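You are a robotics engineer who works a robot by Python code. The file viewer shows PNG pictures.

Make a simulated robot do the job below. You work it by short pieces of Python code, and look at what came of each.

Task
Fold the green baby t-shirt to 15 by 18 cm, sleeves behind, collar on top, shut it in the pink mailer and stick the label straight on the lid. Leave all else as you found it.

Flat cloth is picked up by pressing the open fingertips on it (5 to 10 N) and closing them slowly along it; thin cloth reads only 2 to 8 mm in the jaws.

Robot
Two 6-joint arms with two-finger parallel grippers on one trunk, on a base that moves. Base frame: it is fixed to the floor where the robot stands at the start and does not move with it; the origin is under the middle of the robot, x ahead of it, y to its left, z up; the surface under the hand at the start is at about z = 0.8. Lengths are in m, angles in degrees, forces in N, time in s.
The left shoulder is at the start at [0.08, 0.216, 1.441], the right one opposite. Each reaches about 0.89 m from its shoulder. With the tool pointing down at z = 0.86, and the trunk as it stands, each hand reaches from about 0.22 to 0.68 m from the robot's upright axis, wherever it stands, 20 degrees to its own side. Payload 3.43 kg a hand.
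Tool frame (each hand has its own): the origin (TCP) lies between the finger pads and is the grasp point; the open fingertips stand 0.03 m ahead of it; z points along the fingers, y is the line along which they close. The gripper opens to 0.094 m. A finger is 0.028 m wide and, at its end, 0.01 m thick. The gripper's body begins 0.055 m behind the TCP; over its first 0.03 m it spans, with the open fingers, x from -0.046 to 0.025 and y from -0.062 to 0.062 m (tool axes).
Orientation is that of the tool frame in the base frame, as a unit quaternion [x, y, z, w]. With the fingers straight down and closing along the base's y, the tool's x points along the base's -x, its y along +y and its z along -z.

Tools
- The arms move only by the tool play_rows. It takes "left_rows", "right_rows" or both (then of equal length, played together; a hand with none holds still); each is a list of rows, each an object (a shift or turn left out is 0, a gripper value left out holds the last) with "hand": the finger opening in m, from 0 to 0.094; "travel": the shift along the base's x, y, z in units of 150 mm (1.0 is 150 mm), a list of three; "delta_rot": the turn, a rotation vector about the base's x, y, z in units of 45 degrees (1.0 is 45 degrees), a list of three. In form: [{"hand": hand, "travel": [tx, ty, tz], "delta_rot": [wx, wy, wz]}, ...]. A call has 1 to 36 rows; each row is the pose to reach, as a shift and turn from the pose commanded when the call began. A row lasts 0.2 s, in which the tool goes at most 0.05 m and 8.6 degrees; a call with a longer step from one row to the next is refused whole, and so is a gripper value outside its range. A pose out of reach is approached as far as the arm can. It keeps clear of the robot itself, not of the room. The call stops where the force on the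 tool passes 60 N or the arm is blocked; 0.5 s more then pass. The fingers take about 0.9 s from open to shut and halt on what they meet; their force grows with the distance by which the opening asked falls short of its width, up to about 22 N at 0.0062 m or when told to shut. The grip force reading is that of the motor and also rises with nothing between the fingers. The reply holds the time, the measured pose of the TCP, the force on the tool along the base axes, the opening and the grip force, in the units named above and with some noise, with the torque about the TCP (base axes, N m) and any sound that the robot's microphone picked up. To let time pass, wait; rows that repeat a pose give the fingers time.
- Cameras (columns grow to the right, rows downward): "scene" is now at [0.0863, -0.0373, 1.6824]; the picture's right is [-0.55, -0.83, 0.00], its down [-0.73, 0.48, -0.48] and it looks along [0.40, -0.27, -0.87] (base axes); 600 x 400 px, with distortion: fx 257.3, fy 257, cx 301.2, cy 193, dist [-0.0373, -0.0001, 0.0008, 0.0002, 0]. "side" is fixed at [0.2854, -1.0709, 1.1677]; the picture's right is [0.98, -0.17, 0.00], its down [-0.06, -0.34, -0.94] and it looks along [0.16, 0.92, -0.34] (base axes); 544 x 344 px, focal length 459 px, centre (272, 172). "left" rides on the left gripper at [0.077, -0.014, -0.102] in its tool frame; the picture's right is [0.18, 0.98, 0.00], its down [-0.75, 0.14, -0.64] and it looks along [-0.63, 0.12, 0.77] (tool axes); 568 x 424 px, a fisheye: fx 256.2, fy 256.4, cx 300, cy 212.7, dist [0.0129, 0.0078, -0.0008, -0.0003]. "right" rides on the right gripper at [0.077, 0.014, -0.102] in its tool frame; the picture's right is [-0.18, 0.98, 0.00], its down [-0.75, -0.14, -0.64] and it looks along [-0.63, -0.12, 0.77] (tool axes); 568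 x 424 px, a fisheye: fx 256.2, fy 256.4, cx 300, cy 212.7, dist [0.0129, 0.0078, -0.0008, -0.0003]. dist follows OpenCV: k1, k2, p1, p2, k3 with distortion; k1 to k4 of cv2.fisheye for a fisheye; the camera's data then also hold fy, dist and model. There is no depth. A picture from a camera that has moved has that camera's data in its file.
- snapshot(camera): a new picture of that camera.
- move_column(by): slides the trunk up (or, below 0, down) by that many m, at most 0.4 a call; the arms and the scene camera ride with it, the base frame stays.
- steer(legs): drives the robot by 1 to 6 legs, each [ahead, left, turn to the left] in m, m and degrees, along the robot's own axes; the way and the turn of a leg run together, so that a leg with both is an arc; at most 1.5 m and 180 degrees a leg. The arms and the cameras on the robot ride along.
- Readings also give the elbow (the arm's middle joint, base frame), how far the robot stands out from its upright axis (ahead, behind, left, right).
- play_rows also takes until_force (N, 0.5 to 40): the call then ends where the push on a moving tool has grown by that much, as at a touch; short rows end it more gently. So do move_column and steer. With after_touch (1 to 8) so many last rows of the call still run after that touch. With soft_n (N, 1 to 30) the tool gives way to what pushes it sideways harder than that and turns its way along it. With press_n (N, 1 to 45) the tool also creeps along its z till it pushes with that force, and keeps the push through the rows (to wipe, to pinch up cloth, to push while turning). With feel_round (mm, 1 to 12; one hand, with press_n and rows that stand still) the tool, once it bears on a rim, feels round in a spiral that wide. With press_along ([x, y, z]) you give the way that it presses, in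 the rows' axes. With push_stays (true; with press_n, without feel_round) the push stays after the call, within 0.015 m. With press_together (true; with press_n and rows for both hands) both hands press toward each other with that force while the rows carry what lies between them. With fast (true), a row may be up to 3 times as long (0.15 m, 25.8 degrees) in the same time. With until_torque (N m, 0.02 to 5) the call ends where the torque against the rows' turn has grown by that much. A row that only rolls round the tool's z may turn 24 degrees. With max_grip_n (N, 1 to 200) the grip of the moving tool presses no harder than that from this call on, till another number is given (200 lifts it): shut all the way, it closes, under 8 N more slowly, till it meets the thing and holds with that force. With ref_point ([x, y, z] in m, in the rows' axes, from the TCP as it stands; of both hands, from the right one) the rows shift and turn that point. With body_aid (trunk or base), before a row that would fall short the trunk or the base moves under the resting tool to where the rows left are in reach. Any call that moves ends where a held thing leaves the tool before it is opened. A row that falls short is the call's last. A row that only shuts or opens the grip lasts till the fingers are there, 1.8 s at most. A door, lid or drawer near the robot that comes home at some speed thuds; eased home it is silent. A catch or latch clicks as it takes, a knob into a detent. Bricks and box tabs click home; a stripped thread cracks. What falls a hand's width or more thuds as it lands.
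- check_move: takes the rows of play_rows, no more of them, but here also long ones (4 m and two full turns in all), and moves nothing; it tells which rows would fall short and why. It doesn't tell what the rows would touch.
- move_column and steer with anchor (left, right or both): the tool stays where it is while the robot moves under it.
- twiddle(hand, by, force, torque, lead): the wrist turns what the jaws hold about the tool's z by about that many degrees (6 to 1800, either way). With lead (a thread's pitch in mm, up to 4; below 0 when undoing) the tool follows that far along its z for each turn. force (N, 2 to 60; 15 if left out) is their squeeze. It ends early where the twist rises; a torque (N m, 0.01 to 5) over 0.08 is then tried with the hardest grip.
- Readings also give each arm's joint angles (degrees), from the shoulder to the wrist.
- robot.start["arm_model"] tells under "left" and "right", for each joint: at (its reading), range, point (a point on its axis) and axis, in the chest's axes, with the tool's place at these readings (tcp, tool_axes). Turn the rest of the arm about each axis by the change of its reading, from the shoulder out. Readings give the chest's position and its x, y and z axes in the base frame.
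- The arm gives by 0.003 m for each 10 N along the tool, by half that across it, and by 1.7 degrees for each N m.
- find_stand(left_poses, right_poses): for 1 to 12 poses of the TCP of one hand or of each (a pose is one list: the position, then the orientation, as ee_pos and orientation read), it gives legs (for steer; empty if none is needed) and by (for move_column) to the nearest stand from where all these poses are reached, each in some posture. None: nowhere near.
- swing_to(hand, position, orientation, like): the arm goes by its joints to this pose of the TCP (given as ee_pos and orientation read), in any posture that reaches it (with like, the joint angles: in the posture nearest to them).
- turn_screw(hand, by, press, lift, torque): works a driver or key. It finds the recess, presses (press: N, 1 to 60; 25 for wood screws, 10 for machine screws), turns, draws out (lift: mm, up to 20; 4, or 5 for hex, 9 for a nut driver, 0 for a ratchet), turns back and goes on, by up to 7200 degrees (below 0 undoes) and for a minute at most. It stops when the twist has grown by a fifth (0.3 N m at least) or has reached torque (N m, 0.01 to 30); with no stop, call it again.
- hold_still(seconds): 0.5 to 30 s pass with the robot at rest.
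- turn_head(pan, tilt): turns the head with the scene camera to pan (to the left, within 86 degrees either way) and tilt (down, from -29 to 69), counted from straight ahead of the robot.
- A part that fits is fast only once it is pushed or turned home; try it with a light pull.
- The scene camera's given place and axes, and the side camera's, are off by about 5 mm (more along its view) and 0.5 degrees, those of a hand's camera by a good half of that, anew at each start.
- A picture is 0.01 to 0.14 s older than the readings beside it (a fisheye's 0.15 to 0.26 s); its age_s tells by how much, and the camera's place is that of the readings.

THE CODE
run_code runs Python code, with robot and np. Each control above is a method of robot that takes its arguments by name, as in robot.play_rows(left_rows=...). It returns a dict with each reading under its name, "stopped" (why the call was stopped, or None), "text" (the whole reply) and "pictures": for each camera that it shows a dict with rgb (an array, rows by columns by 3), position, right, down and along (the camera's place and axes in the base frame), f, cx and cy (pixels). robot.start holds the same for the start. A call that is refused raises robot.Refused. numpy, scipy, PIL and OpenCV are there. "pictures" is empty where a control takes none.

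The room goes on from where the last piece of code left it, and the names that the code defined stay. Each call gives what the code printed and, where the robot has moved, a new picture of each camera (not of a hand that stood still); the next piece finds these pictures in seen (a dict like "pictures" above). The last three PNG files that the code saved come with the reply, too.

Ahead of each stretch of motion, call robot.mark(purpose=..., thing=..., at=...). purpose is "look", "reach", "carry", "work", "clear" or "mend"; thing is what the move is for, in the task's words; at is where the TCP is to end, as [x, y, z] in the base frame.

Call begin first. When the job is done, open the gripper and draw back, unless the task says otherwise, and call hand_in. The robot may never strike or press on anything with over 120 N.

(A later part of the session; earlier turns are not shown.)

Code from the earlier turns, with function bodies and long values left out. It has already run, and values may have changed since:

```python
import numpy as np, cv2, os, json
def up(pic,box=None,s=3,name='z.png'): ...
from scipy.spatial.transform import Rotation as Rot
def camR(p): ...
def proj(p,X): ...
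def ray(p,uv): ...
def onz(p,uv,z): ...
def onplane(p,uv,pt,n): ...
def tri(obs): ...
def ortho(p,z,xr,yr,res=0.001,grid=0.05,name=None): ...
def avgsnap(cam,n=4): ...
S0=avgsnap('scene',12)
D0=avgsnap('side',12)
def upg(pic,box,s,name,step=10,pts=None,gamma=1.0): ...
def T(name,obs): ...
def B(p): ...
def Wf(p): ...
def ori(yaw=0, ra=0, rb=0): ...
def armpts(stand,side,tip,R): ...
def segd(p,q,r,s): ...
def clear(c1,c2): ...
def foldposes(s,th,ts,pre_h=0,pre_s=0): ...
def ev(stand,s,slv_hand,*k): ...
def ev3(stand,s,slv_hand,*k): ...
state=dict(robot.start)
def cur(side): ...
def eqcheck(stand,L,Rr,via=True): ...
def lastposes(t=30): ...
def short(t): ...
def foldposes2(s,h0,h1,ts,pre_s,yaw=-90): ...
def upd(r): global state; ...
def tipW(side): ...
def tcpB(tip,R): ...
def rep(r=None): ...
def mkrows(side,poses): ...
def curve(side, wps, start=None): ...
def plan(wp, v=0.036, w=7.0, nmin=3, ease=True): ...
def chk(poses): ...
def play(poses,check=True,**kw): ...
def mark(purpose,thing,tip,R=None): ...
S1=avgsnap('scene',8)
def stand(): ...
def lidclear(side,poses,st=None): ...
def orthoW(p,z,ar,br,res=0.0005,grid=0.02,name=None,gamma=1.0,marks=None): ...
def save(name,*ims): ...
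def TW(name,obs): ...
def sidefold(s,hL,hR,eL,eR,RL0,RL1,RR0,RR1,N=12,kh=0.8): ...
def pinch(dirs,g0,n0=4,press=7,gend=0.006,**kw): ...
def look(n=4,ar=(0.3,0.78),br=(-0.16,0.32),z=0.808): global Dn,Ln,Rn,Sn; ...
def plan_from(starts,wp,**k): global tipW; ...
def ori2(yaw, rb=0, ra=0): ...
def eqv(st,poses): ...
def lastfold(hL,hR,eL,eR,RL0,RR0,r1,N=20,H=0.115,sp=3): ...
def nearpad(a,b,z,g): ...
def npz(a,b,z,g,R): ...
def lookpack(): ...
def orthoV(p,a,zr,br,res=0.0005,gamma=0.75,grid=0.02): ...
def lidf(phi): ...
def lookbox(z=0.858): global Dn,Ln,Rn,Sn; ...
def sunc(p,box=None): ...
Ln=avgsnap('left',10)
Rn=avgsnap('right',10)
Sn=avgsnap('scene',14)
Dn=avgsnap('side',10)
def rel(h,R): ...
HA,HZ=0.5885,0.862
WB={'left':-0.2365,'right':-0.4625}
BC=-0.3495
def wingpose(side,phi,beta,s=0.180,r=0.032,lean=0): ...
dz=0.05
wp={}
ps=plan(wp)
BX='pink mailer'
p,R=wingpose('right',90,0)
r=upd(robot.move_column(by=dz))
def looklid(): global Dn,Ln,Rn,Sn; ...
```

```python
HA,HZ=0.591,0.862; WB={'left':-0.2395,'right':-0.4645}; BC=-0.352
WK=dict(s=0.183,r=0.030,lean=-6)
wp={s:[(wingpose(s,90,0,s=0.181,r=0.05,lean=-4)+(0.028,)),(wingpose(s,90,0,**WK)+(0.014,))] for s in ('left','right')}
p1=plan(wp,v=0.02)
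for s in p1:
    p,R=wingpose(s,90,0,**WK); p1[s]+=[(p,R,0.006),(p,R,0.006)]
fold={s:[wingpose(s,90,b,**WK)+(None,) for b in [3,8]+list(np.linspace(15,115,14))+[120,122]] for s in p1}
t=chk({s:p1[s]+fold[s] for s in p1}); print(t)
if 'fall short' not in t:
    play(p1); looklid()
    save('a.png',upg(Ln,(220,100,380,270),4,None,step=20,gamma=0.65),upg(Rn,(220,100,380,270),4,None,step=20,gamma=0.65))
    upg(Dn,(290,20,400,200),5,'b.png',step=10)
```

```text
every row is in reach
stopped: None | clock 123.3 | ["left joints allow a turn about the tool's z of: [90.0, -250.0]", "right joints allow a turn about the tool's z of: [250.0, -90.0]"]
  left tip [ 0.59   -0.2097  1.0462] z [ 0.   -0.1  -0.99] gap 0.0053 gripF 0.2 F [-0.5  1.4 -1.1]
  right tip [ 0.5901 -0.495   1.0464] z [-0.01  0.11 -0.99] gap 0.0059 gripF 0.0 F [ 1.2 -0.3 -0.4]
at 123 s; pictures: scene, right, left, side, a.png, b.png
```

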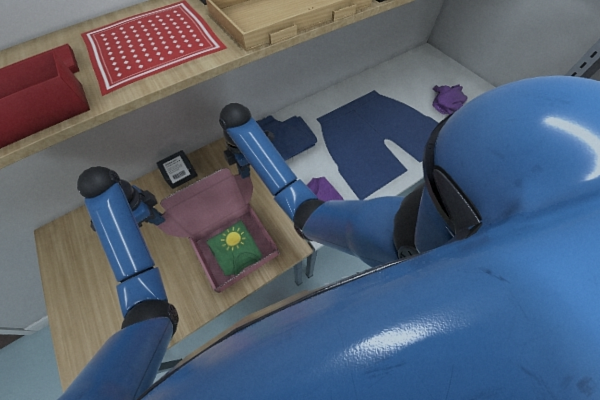

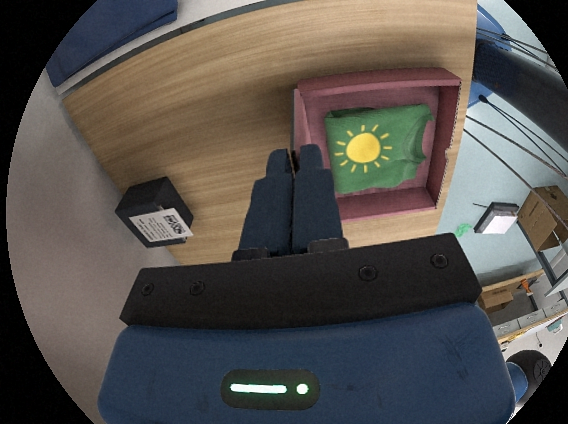

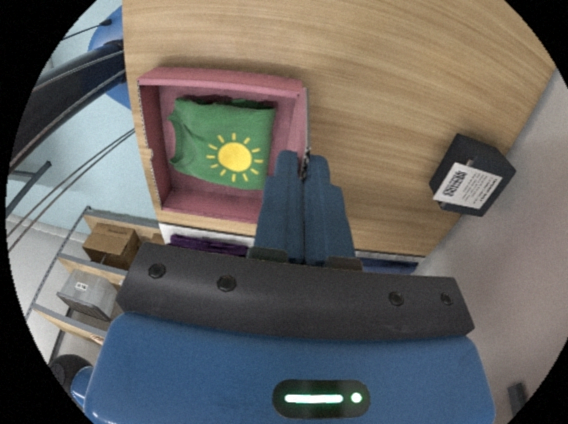

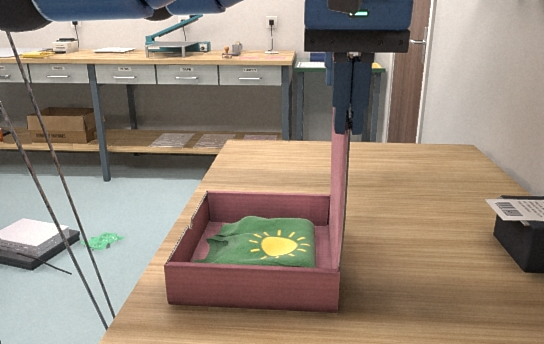

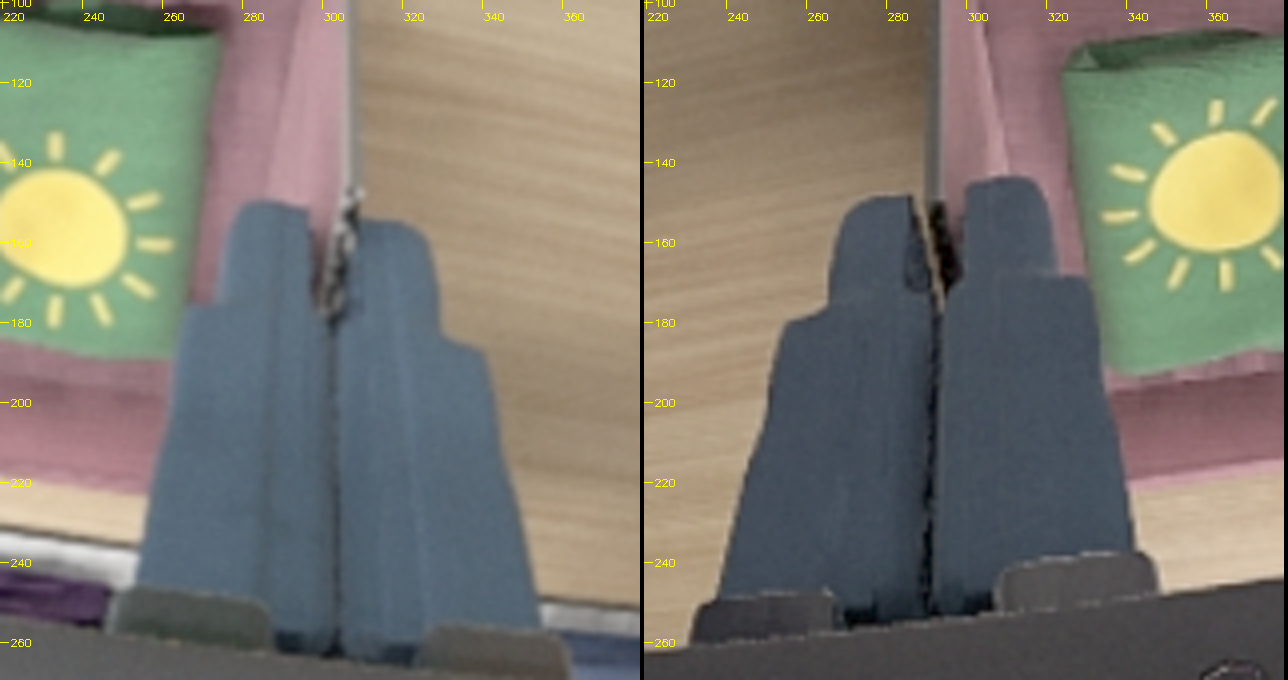

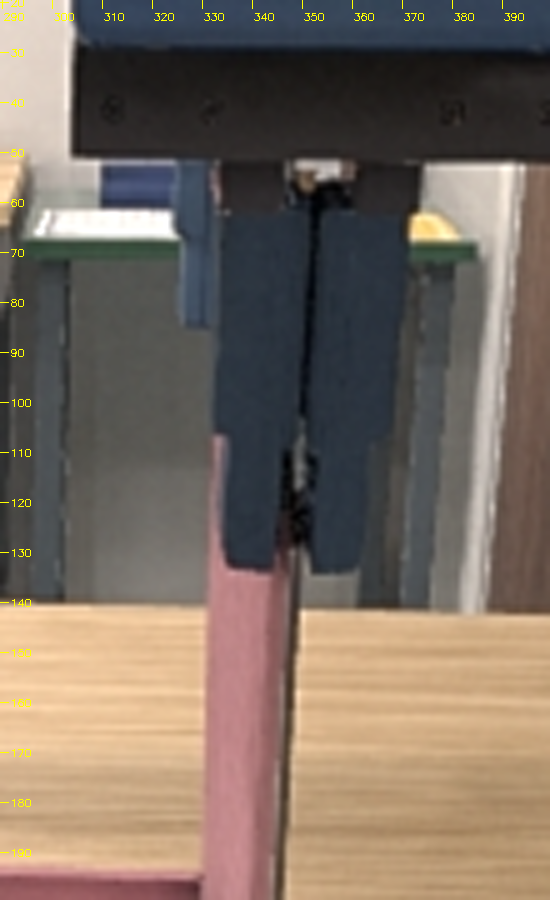

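```python
WK=dict(s=0.1795,r=0.029,lean=-6)
fold={s:[wingpose(s,90,b,**WK)+(None,) for b in [1,7]+list(np.linspace(14.5,113,14))+[119,122]] for s in ('left','right')}
mark('work',BX,*fold['right'][-1][:2])
play(fold); looklid()
save('a.png',upg(Ln,(180,20,420,270),3,None,step=20,gamma=0.65),upg(Rn,(180,20,420,270),3,None,step=20,gamma=0.65))
upg(Dn,(240,10,400,320),3.5,'b.png',step=10)
print(state['left_ft_torque'],state['right_ft_torque'])
```

```text
stopped: None | clock 127.3 | ["left joints allow a turn about the tool's z of: [220.0, -120.0]", "right joints allow a turn about the tool's z of: [120.0, -210.0]"]
  left tip [ 0.5656 -0.2537  1.0414] z [ 0.09  0.06 -0.99] gap 0.0059 gripF 1.8 F [-1.6  5.2 -0.6]
  right tip [ 0.5654 -0.4495  1.0414] z [ 0.09 -0.06 -0.99] gap 0.0063 gripF 1.5 F [-0.5 -5.   0.4]
[-0.34, -0.25, -0.05] [0.17, -0.06, 0.2]
at 127 s; pictures: scene, right, left, side, a.png, b.png
```

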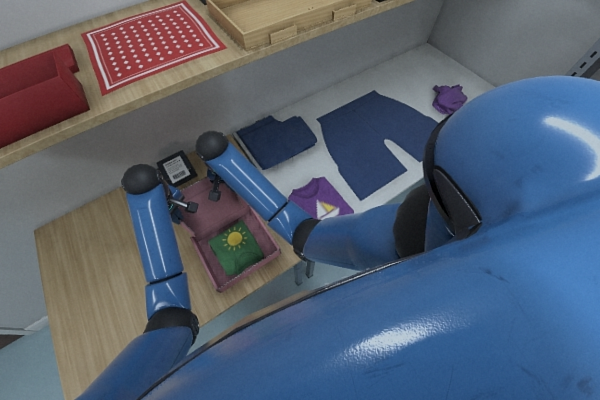

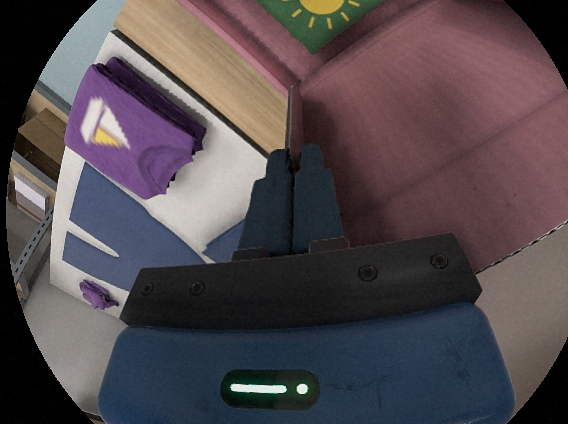

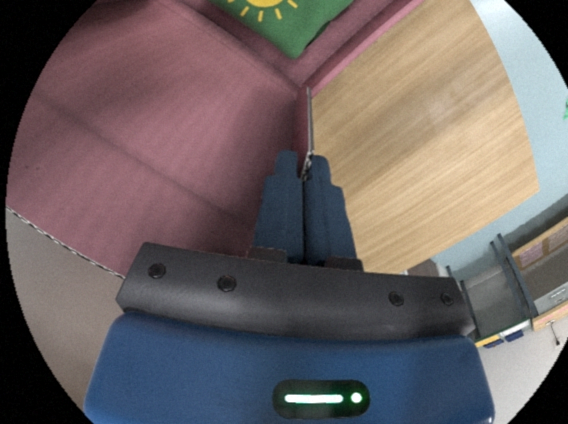

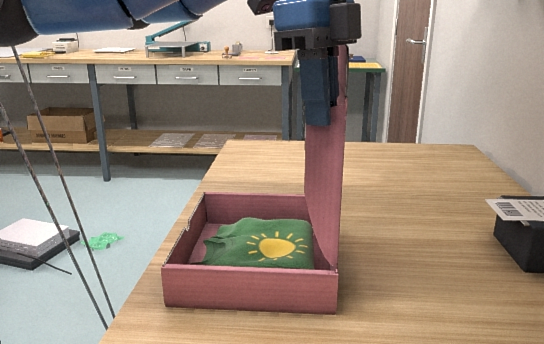

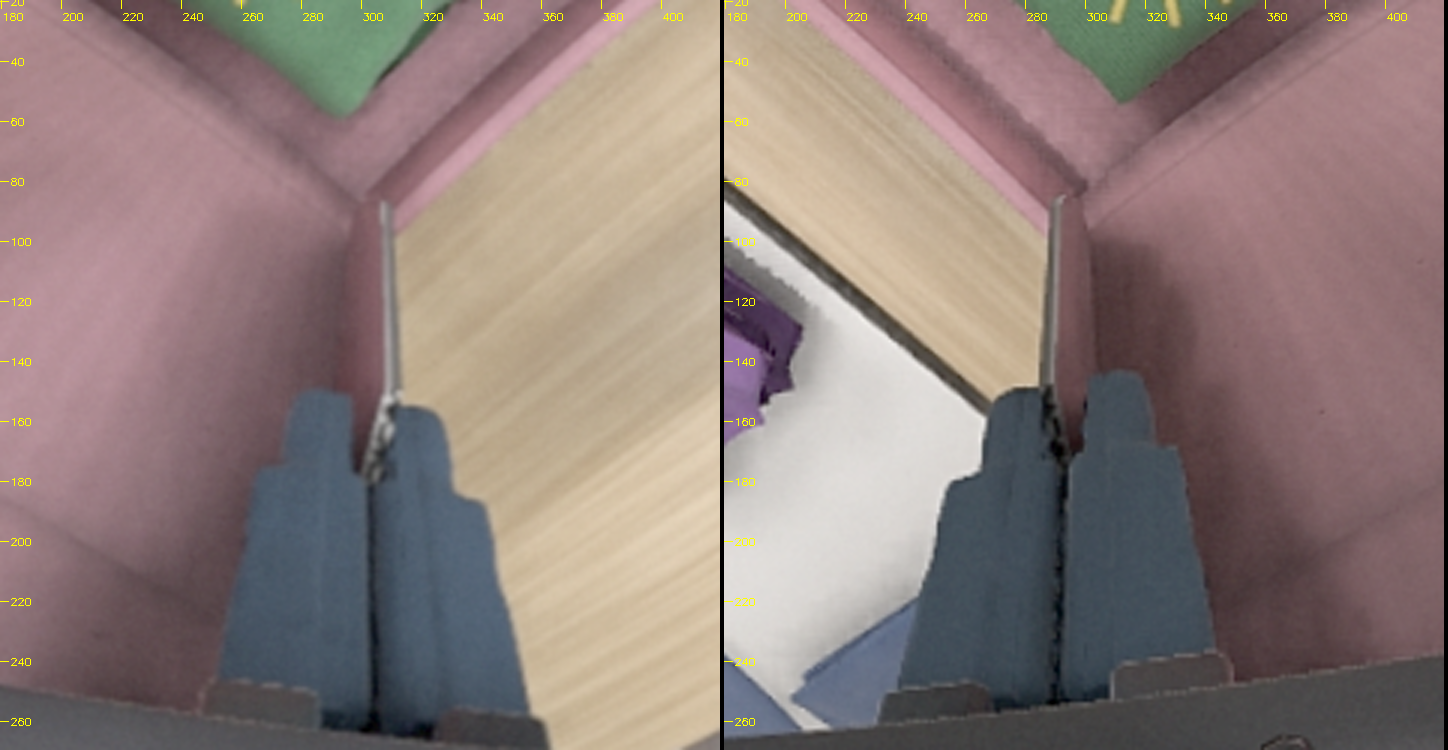

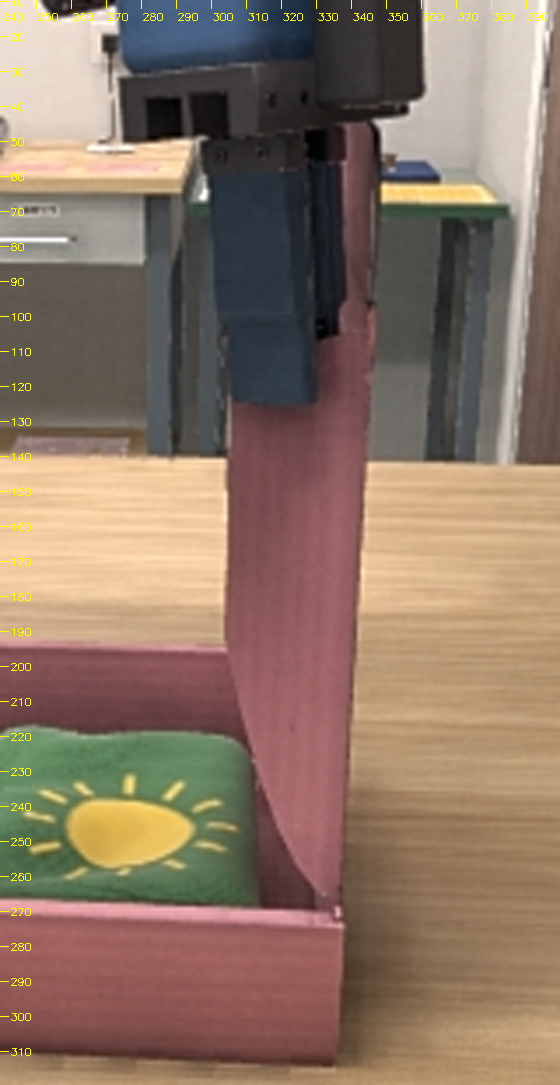

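```python
back={s:[wingpose(s,90,b,**WK)+(g,) for b,g in ((117,None),(110,None),(103,0.010),(96,0.014),(91,0.014),(90,0.014))] for s in ('left','right')}
mark('work',BX,*back['right'][-1][:2])
play(back); looklid()
def wingline(side,phi,beta,r=0.049):
    return [B(wingpose(side,phi,beta,s=s,r=r)[0]) for s in np.linspace(0.10,0.187,6)]
save('a.png',upg(Ln,(220,40,400,220),4,None,step=20,gamma=0.65,pts=[wingline('left',90,b) for b in (70,80,90,100)]),upg(Rn,(200,40,380,220),4,None,step=20,gamma=0.65,pts=[wingline('right',90,b) for b in (70,80,90,100)]))
print(state['left_ft_torque'],state['right_ft_torque'])
```

```text
stopped: None | clock 128.7 | ["left joints allow a turn about the tool's z of: [180.0, -160.0]", "right joints allow a turn about the tool's z of: [160.0, -180.0]"]
  left tip [ 0.5625 -0.2411  1.0415] z [ 0.11 -0.   -0.99] gap 0.014 gripF 0.8 F [ 0.8  0.6 -0.2]
  right tip [ 0.5625 -0.4641  1.042 ] z [ 0.1   0.   -0.99] gap 0.0143 gripF 0.4 F [ 0.  -0.8  0.5]
[-0.04, -0.06, -0.08] [0.06, 0.23, 0.03]
at 129 s; pictures: scene, right, left, side, a.png
```

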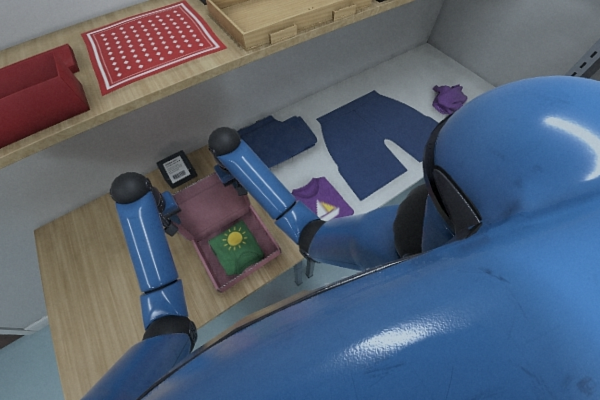

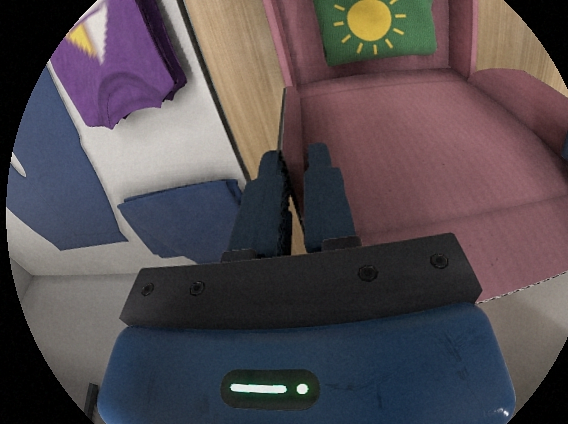

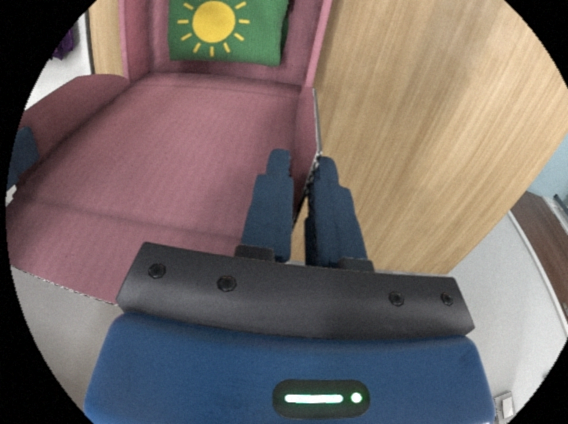

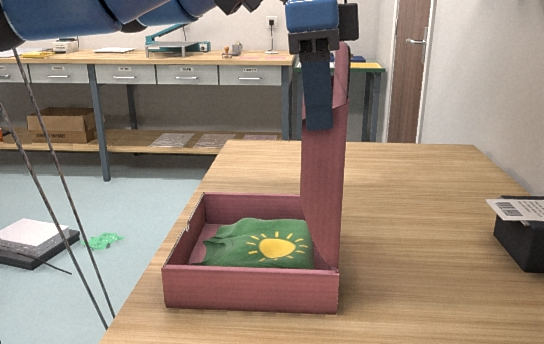

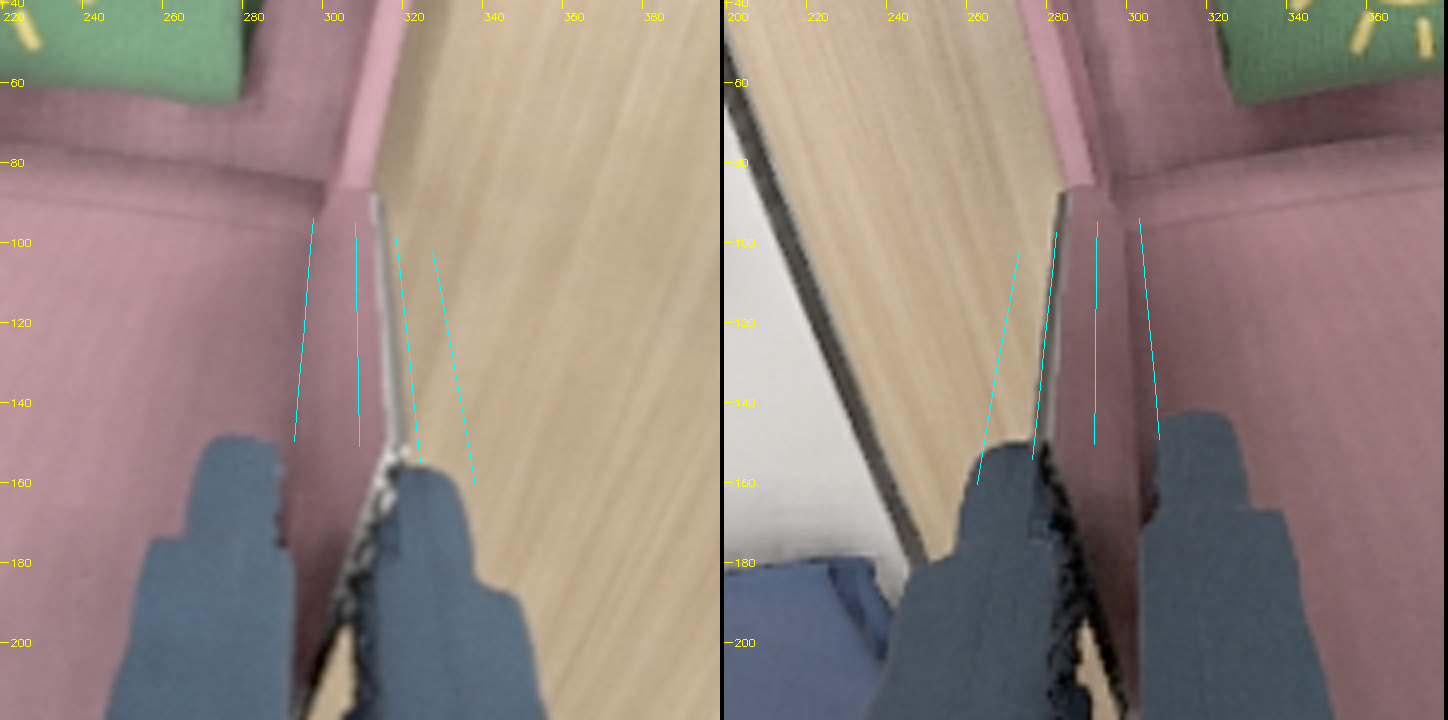

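```python
LL=0.2125
def flappose(phi,beta,lead,f=0.028,b=-0.362,back=0.0):
    es,n=lidf(phi); C=np.array([HA,b,HZ])+LL*es
    d=np.cos(np.radians(beta))*es+np.sin(np.radians(beta))*n
    R=ori(90,0,-((90-phi)+beta+lead)); return C+f*d-back*R.apply([0,0,1]),R
p1={s:[wingpose(s,90,88,**WK)+(0.024,),wingpose(s,90,86,s=0.181,r=0.036,lean=-8)+(0.032,),wingpose(s,90,86,s=0.186,r=0.056,lean=-12)+(0.036,)] for s in ('left','right')}
pf,Rf=flappose(90,0,30,f=0.03,back=0.04)
wp={'left':[((0.51,-0.215,1.058),ori(-15,0,-20),0.025),((0.52,-0.17,1.06),ori(-25,0,-18),0.012),((0.55,-0.15,1.055),ori(-30,0,-14),0.0)],
    'right':[((0.51,-0.455,1.075),ori(20,0,-26),0.04),((0.525,-0.41,1.125),ori(55,0,-34),0.04),(pf,Rf,0.04)]}
ps=plan_from(p1,wp); t=chk(ps); print(len(ps['left']),t)
fl=[flappose(90,0,30,f=0.03)+(None,)]+[flappose(90,b,10)+(None,) for b in np.linspace(22,124,15)]
print(chk({'right':[ps['right'][i] for i in range(2,len(ps['right']),2)]+[ps['right'][-1]]+fl}))
```

```text
18 every row is in reach
right hand would fall short: row 25 (row 25: the arm is stretched; short by 0.007 m and 6.0 degrees; the last pose is in reach with the trunk moved by -0.1 m; with body_aid the robot looks for a place from which the rows are in reach)
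at 129 s; pictures: scene, side
```

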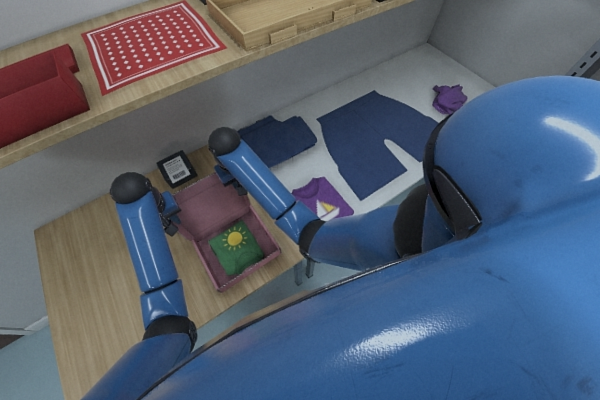

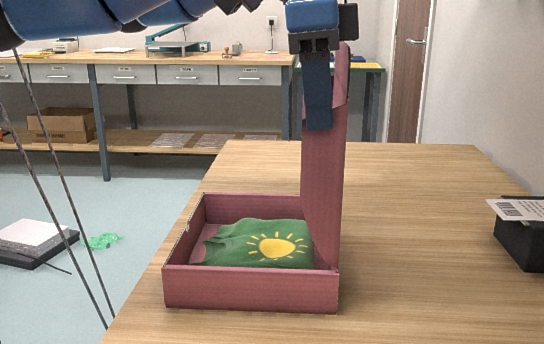

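```python
pe,Re=flappose(90,0,30,f=0.03)
ps=plan_from(p1,{'left':wp['left']+[((0.555,-0.15,1.055),ori(-30,0,-14),0.0)],'right':wp['right']+[(pe,Re,0.036)]})
mark('reach',BX,pe,Re)
play(ps); looklid()
upg(Sn,(145,150,295,300),7,'a.png',step=10,gamma=0.65,pts=[wingline(s,90,b) for b in (60,75,90) for s in ('left','right')])
upg(Dn,(240,10,400,320),3.5,'b.png',step=10,pts=[wingline('right',90,b) for b in (45,60,75,90)])
save('c.png',upg(Ln,(60,0,420,280),2.4,None,step=20,gamma=0.65,pts=[wingline('left',90,b) for b in (60,75,90)]),upg(Rn,(180,0,420,280),2.4,None,step=20,gamma=0.65,pts=[wingline('right',90,b) for b in (60,75,90)]))
```

```text
stopped: None | clock 133.3 | ["left joints allow a turn about the tool's z of: [140.0, -200.0]", "right joints allow a turn about the tool's z of: [230.0, -100.0]"]
  left tip [ 0.5551 -0.1498  1.0552] z [ 0.24  0.   -0.97] gap 0.0 gripF 16.4 F [-1.7  0.9  0.5]
  right tip [ 0.5911 -0.3618  1.1042] z [ 0.5  -0.   -0.87] gap 0.036 gripF 0.1 F [ 0.3 -1.2 -0.6]
at 133 s; pictures: scene, right, left, side, a.png, b.png, c.png
```

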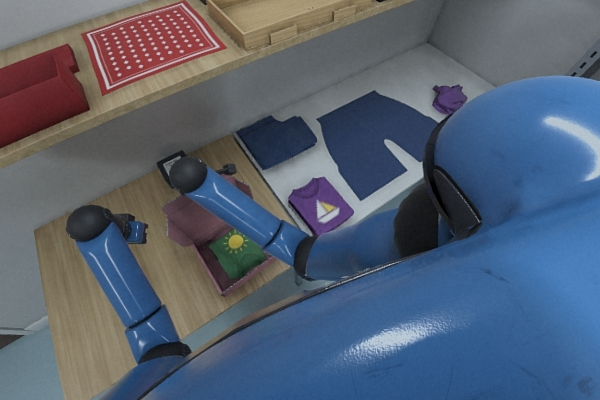

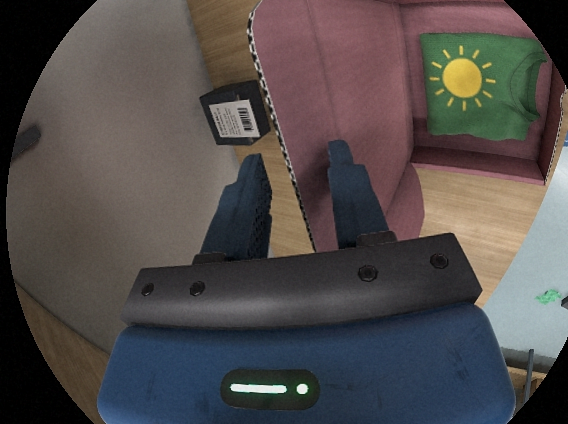

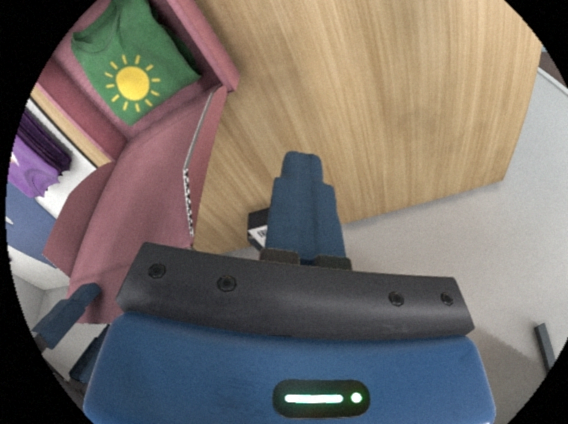

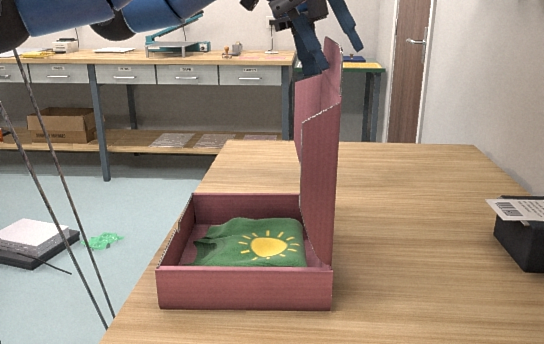

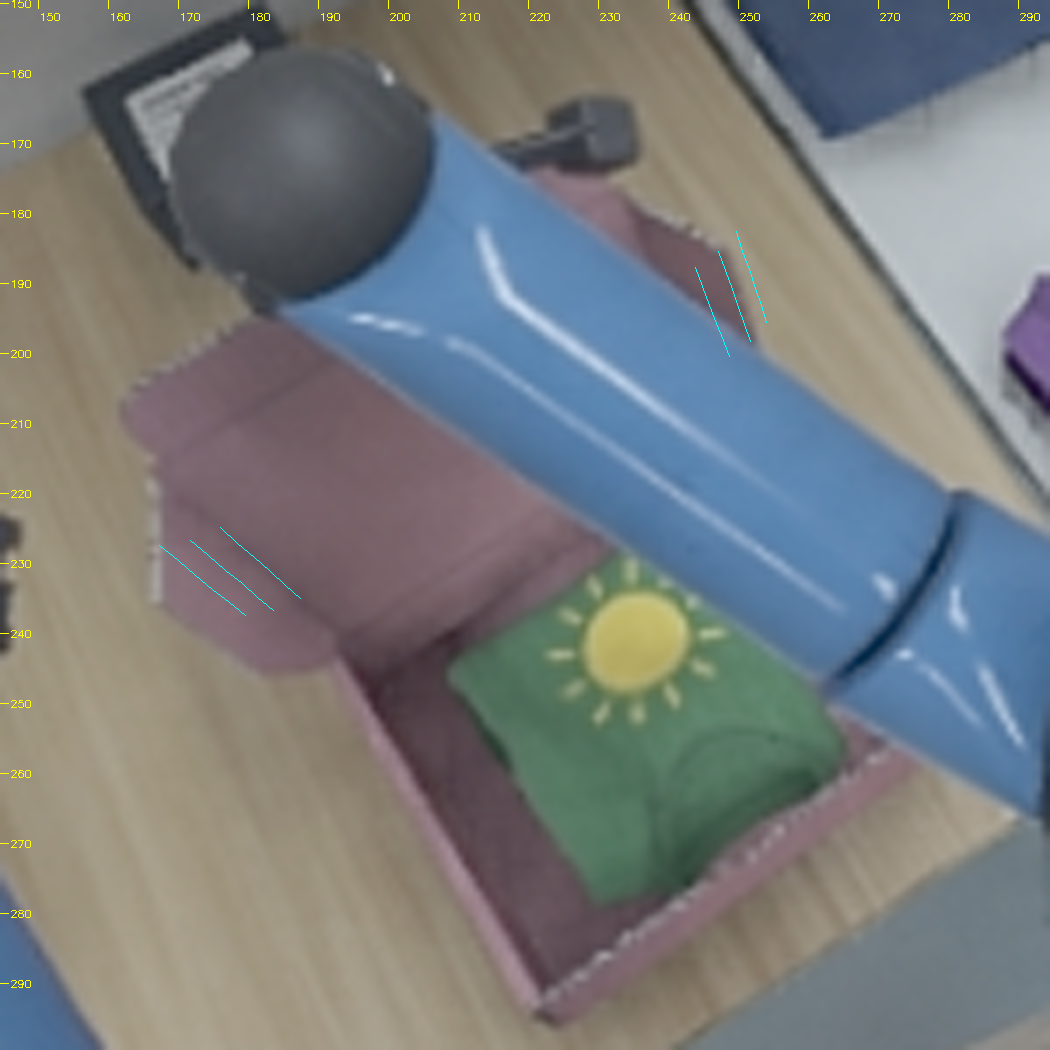

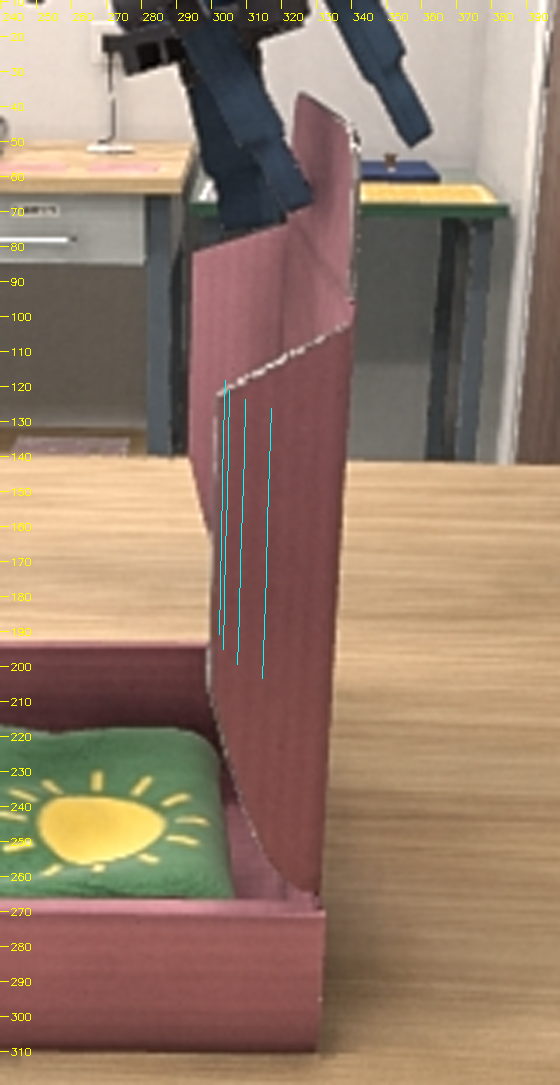

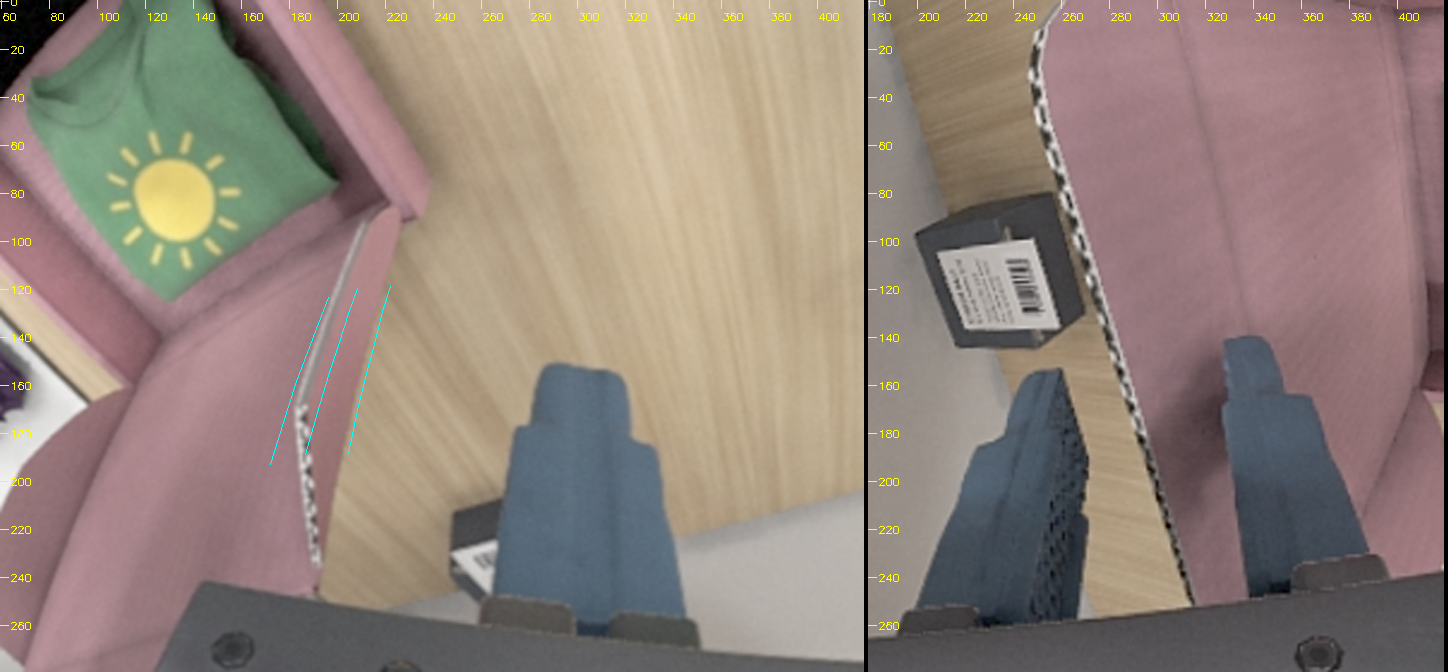

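```python
from scipy.optimize import least_squares
class Box: pass
bx=Box(); bx.a,bx.b,bx.yaw=0.591,-0.352,0.0
def bRot(y=None): return Rot.from_euler('z',bx.yaw if y is None else y,degrees=True)
def bW(p,pose=None):
    a,b,y=pose if pose is not None else (bx.a,bx.b,bx.yaw); return bRot(y).apply(np.asarray(p,float))+[a,b,0]
UF,UB,HV,ZT=-0.2205,0.0015,0.1255,0.860
def lidpt(phi,s,v,r=0,beta=90,side=0):
    es,n=lidf(phi); w=np.cos(np.radians(beta))*np.array([0,side,0.])+np.sin(np.radians(beta))*n
    return np.array([0,v,HZ])+s*es+r*w
def flappt(phi,beta,f,v):
    es,n=lidf(phi); return np.array([0,v,HZ])+LL*es+f*(np.cos(np.radians(beta))*es+np.sin(np.radians(beta))*n)
def dense(pts,n=6):
    pts=np.array(pts,float); return np.vstack([np.linspace(pts[i],pts[i+1],n) for i in range(len(pts)-1)])
def wire(phi=None,bl=75,br=75,bf=0,pose=None):
    L=[[[UF,HV,ZT],[UB,HV,ZT],[UB,-HV,ZT],[UF,-HV,ZT],[UF,HV,ZT]],[[UF,HV,.8],[UB,HV,.8],[UB,-HV,.8],[UF,-HV,.8],[UF,HV,.8]]]
    L+=[[[u,v,.8],[u,v,ZT]] for u in (UF,UB) for v in (HV,-HV)]
    if phi is not None:
        L.append([lidpt(phi,0,.1125),lidpt(phi,LL,.1125),lidpt(phi,LL,-.1125),lidpt(phi,0,-.1125)])
        for sd,be in ((1,bl),(-1,br)): L.append([lidpt(phi,s,sd*.1125,r,be,sd) for s,r in ((0.004,0.003),(0.015,0.016),(0.04,0.031),(0.07,0.043),(0.1,0.049),(0.187,0.049),(0.208,0))])
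        L.append([flappt(phi,bf,f,v) for f,v in ((0,.108),(.034,.108),(.047,.102),(.052,.09),(.052,-.09),(.047,-.102),(.034,-.108),(0,-.108))])
    return [B(bW(dense(l),pose)) for l in L]
# offsets of the side camera, from the box's first place
for n,uv,z,ref in (('FR foot',(167.5,303.5),.8,[UF,-HV]),('BR foot',(337.5,311.5),.8,[UB,-HV]),('FL top',(206.8,190.6),ZT,[UF,HV])):
    print(n,Wf(onz(D0,uv,z))[:2]-bW(ref+[0])[:2])
upg(Dn,(145,180,345,320),6,'a.png',step=10,gamma=0.75)
save('b.png',orthoW(Sn,ZT,(0.32,0.64),(-0.50,-0.19),0.0006,gamma=0.7),orthoW(Ln,ZT,(0.32,0.64),(-0.50,-0.19),0.0006,gamma=0.7),orthoW(Rn,ZT,(0.32,0.64),(-0.50,-0.19),0.0006,gamma=0.7))
```

```text
FR foot [-0.0002  0.0055]
BR foot [-0.0016  0.0069]
FL top [ 0.0021 -0.0034]
at 133 s; pictures: a.png, b.png
```

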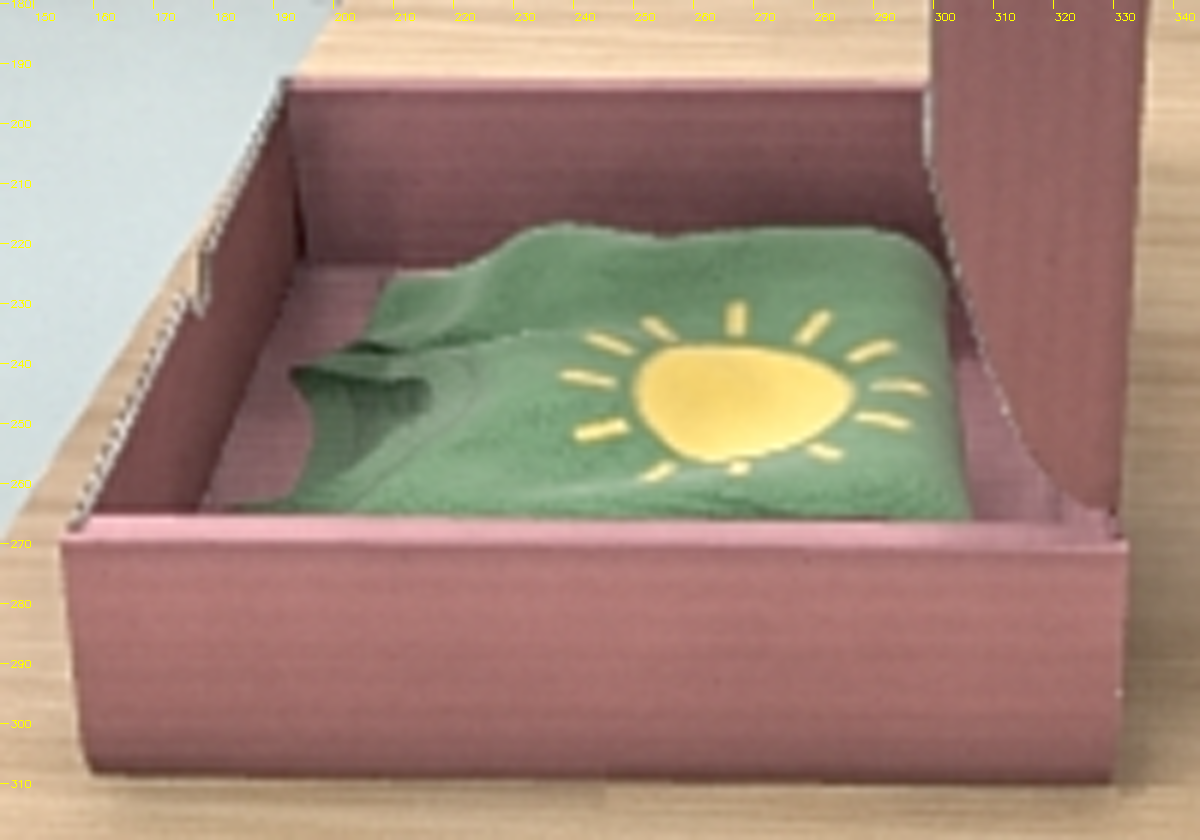

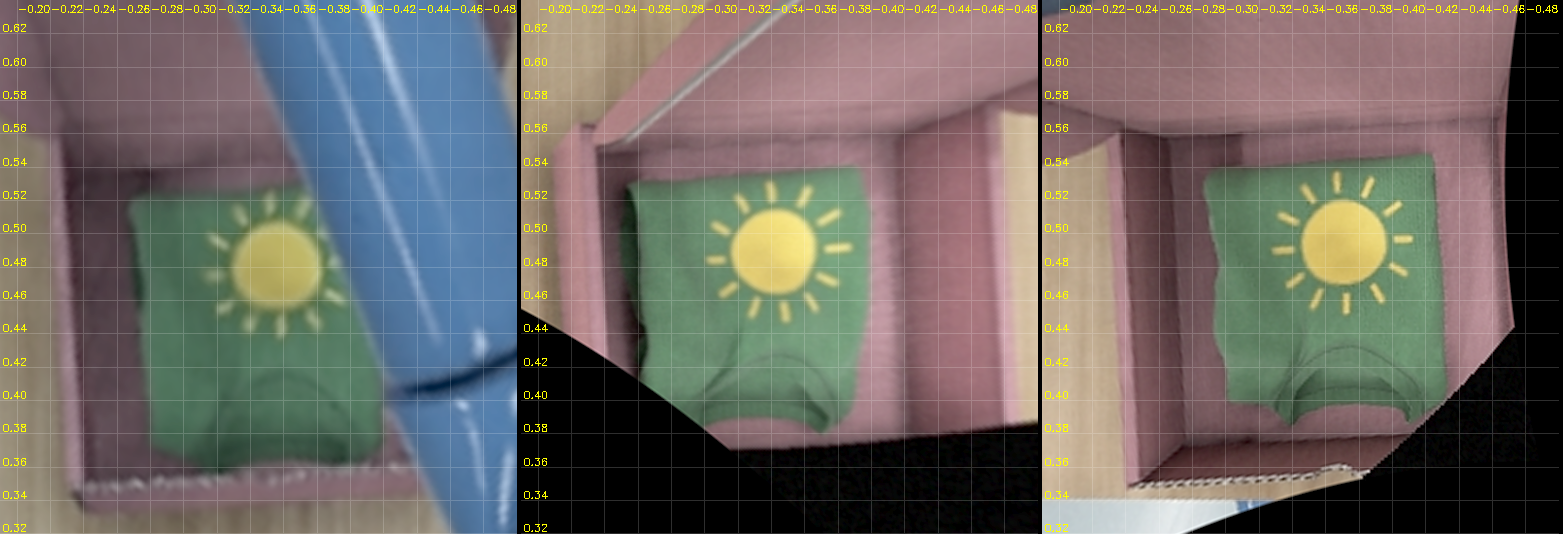

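```python
def adj(p,x):
    q=dict(p); R=Rot.from_rotvec(x[:3]); q['position']=np.array(p['position'])+x[3:6]
    for k in ('right','down','along'): q[k]=R.apply(np.array(p[k]))
    return q
P00=(0.591,-0.352,0.0)
obs=[(bW([UF,-HV,.8],P00),(167.5,303.5)),(bW([UB,-HV,.8],P00),(337.5,311.5)),(bW([UF+.001,HV-.003,ZT],P00),(206.8,190.6)),(bW([UB,-HV,ZT-.001],P00),(339.3,272.3)),
     (np.array([0.592,-0.5124,1.05]),(348.5,130)),(np.array([0.592,-0.191,1.05]),(333.5,82))]
# right fingertips at the start (outer finger's lower corners)
p0=np.array(robot.start['right_ee_pos']); obs+=[(Wf(p0+[-0.014,-0.056,-0.03]),(153,285.5)),(Wf(p0+[0.014,-0.056,-0.03]),(178,284.5))]
def res(x): 
    q=adj(D0,x); return np.r_[np.concatenate([proj(q,B(X))-uv for X,uv in obs]),x[:3]/np.radians(0.5)*0.7,x[3:]/0.006*0.7]
sol=least_squares(res,np.zeros(6)); XD=sol.x; print(np.degrees(XD[:3]),XD[3:],sol.fun[:-6].round(1))
def fitbox(o,x0=None):
    f=lambda x:np.concatenate([proj(p,B(bW(X,x)))-uv for p,X,uv in o])
    s=least_squares(f,[bx.a,bx.b,bx.yaw],x_scale=[.001,.001,.3]); bx.a,bx.b,bx.yaw=s.x; print('box',s.x,s.fun.round(1))
Dc=adj(Dn,XD)
fitbox([(Dc,[UF,-HV,.8],(159.3,308.5)),(Dc,[UB,-HV,.8],(330,310.2)),(Dc,[UF+.001,HV-.003,ZT],(192.5,192.5)),(Dc,[UB,-HV,ZT-.001],(332.3,270.5)),(Dc,[UF,-HV,ZT],(154.5,269.5))])
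def fitang(f,o,x0):
    s=least_squares(lambda x:np.concatenate([proj(p,B(bW(f(x))))-uv for p,uv in o]),x0); print(s.x,s.fun.round(1)); return s.x
fitang(lambda x:lidpt(90,0.188,.1125,.049,x[0],1),[(Ln,(185,168)),(Dc,(295,82))],[75])
fitang(lambda x:lidpt(90,0.188,-.1125,.049,x[0],-1),[(Ln,(44,252)),(Dc,(301.5,122.5))],[75])
upg(Dc,(145,10,400,320),3.5,'a.png',step=20,pts=wire(90,68,68))
save('b.png',upg(Ln,(0,0,300,340),2.6,None,step=20,gamma=0.65,pts=wire(90,68,68)),upg(Rn,(230,0,568,270),2.6,None,step=20,gamma=0.65,pts=wire(90,68,68)))
```

```text
[0.0679 0.4427 0.0923] [ 0.0039 -0.0086  0.0033] [-0.8  1.5 -0.7  1.3 -0.8  0.3 -0.6  0.6 -0.6 -0.2  0.8 -1.6  0.7 -0.
  1.7 -1.7]
box [ 0.5755 -0.3477  3.4336] [-0.2  0.3  0.4  0.1 -0.2  0.  -0.2  0.1  0.2 -0.7]
[60.0782] [ 0.3 -2.7 -1.3  0.3]
[55.648] [ 0.5  0.1 -0.7  1.3]
at 133 s; pictures: a.png, b.png
```

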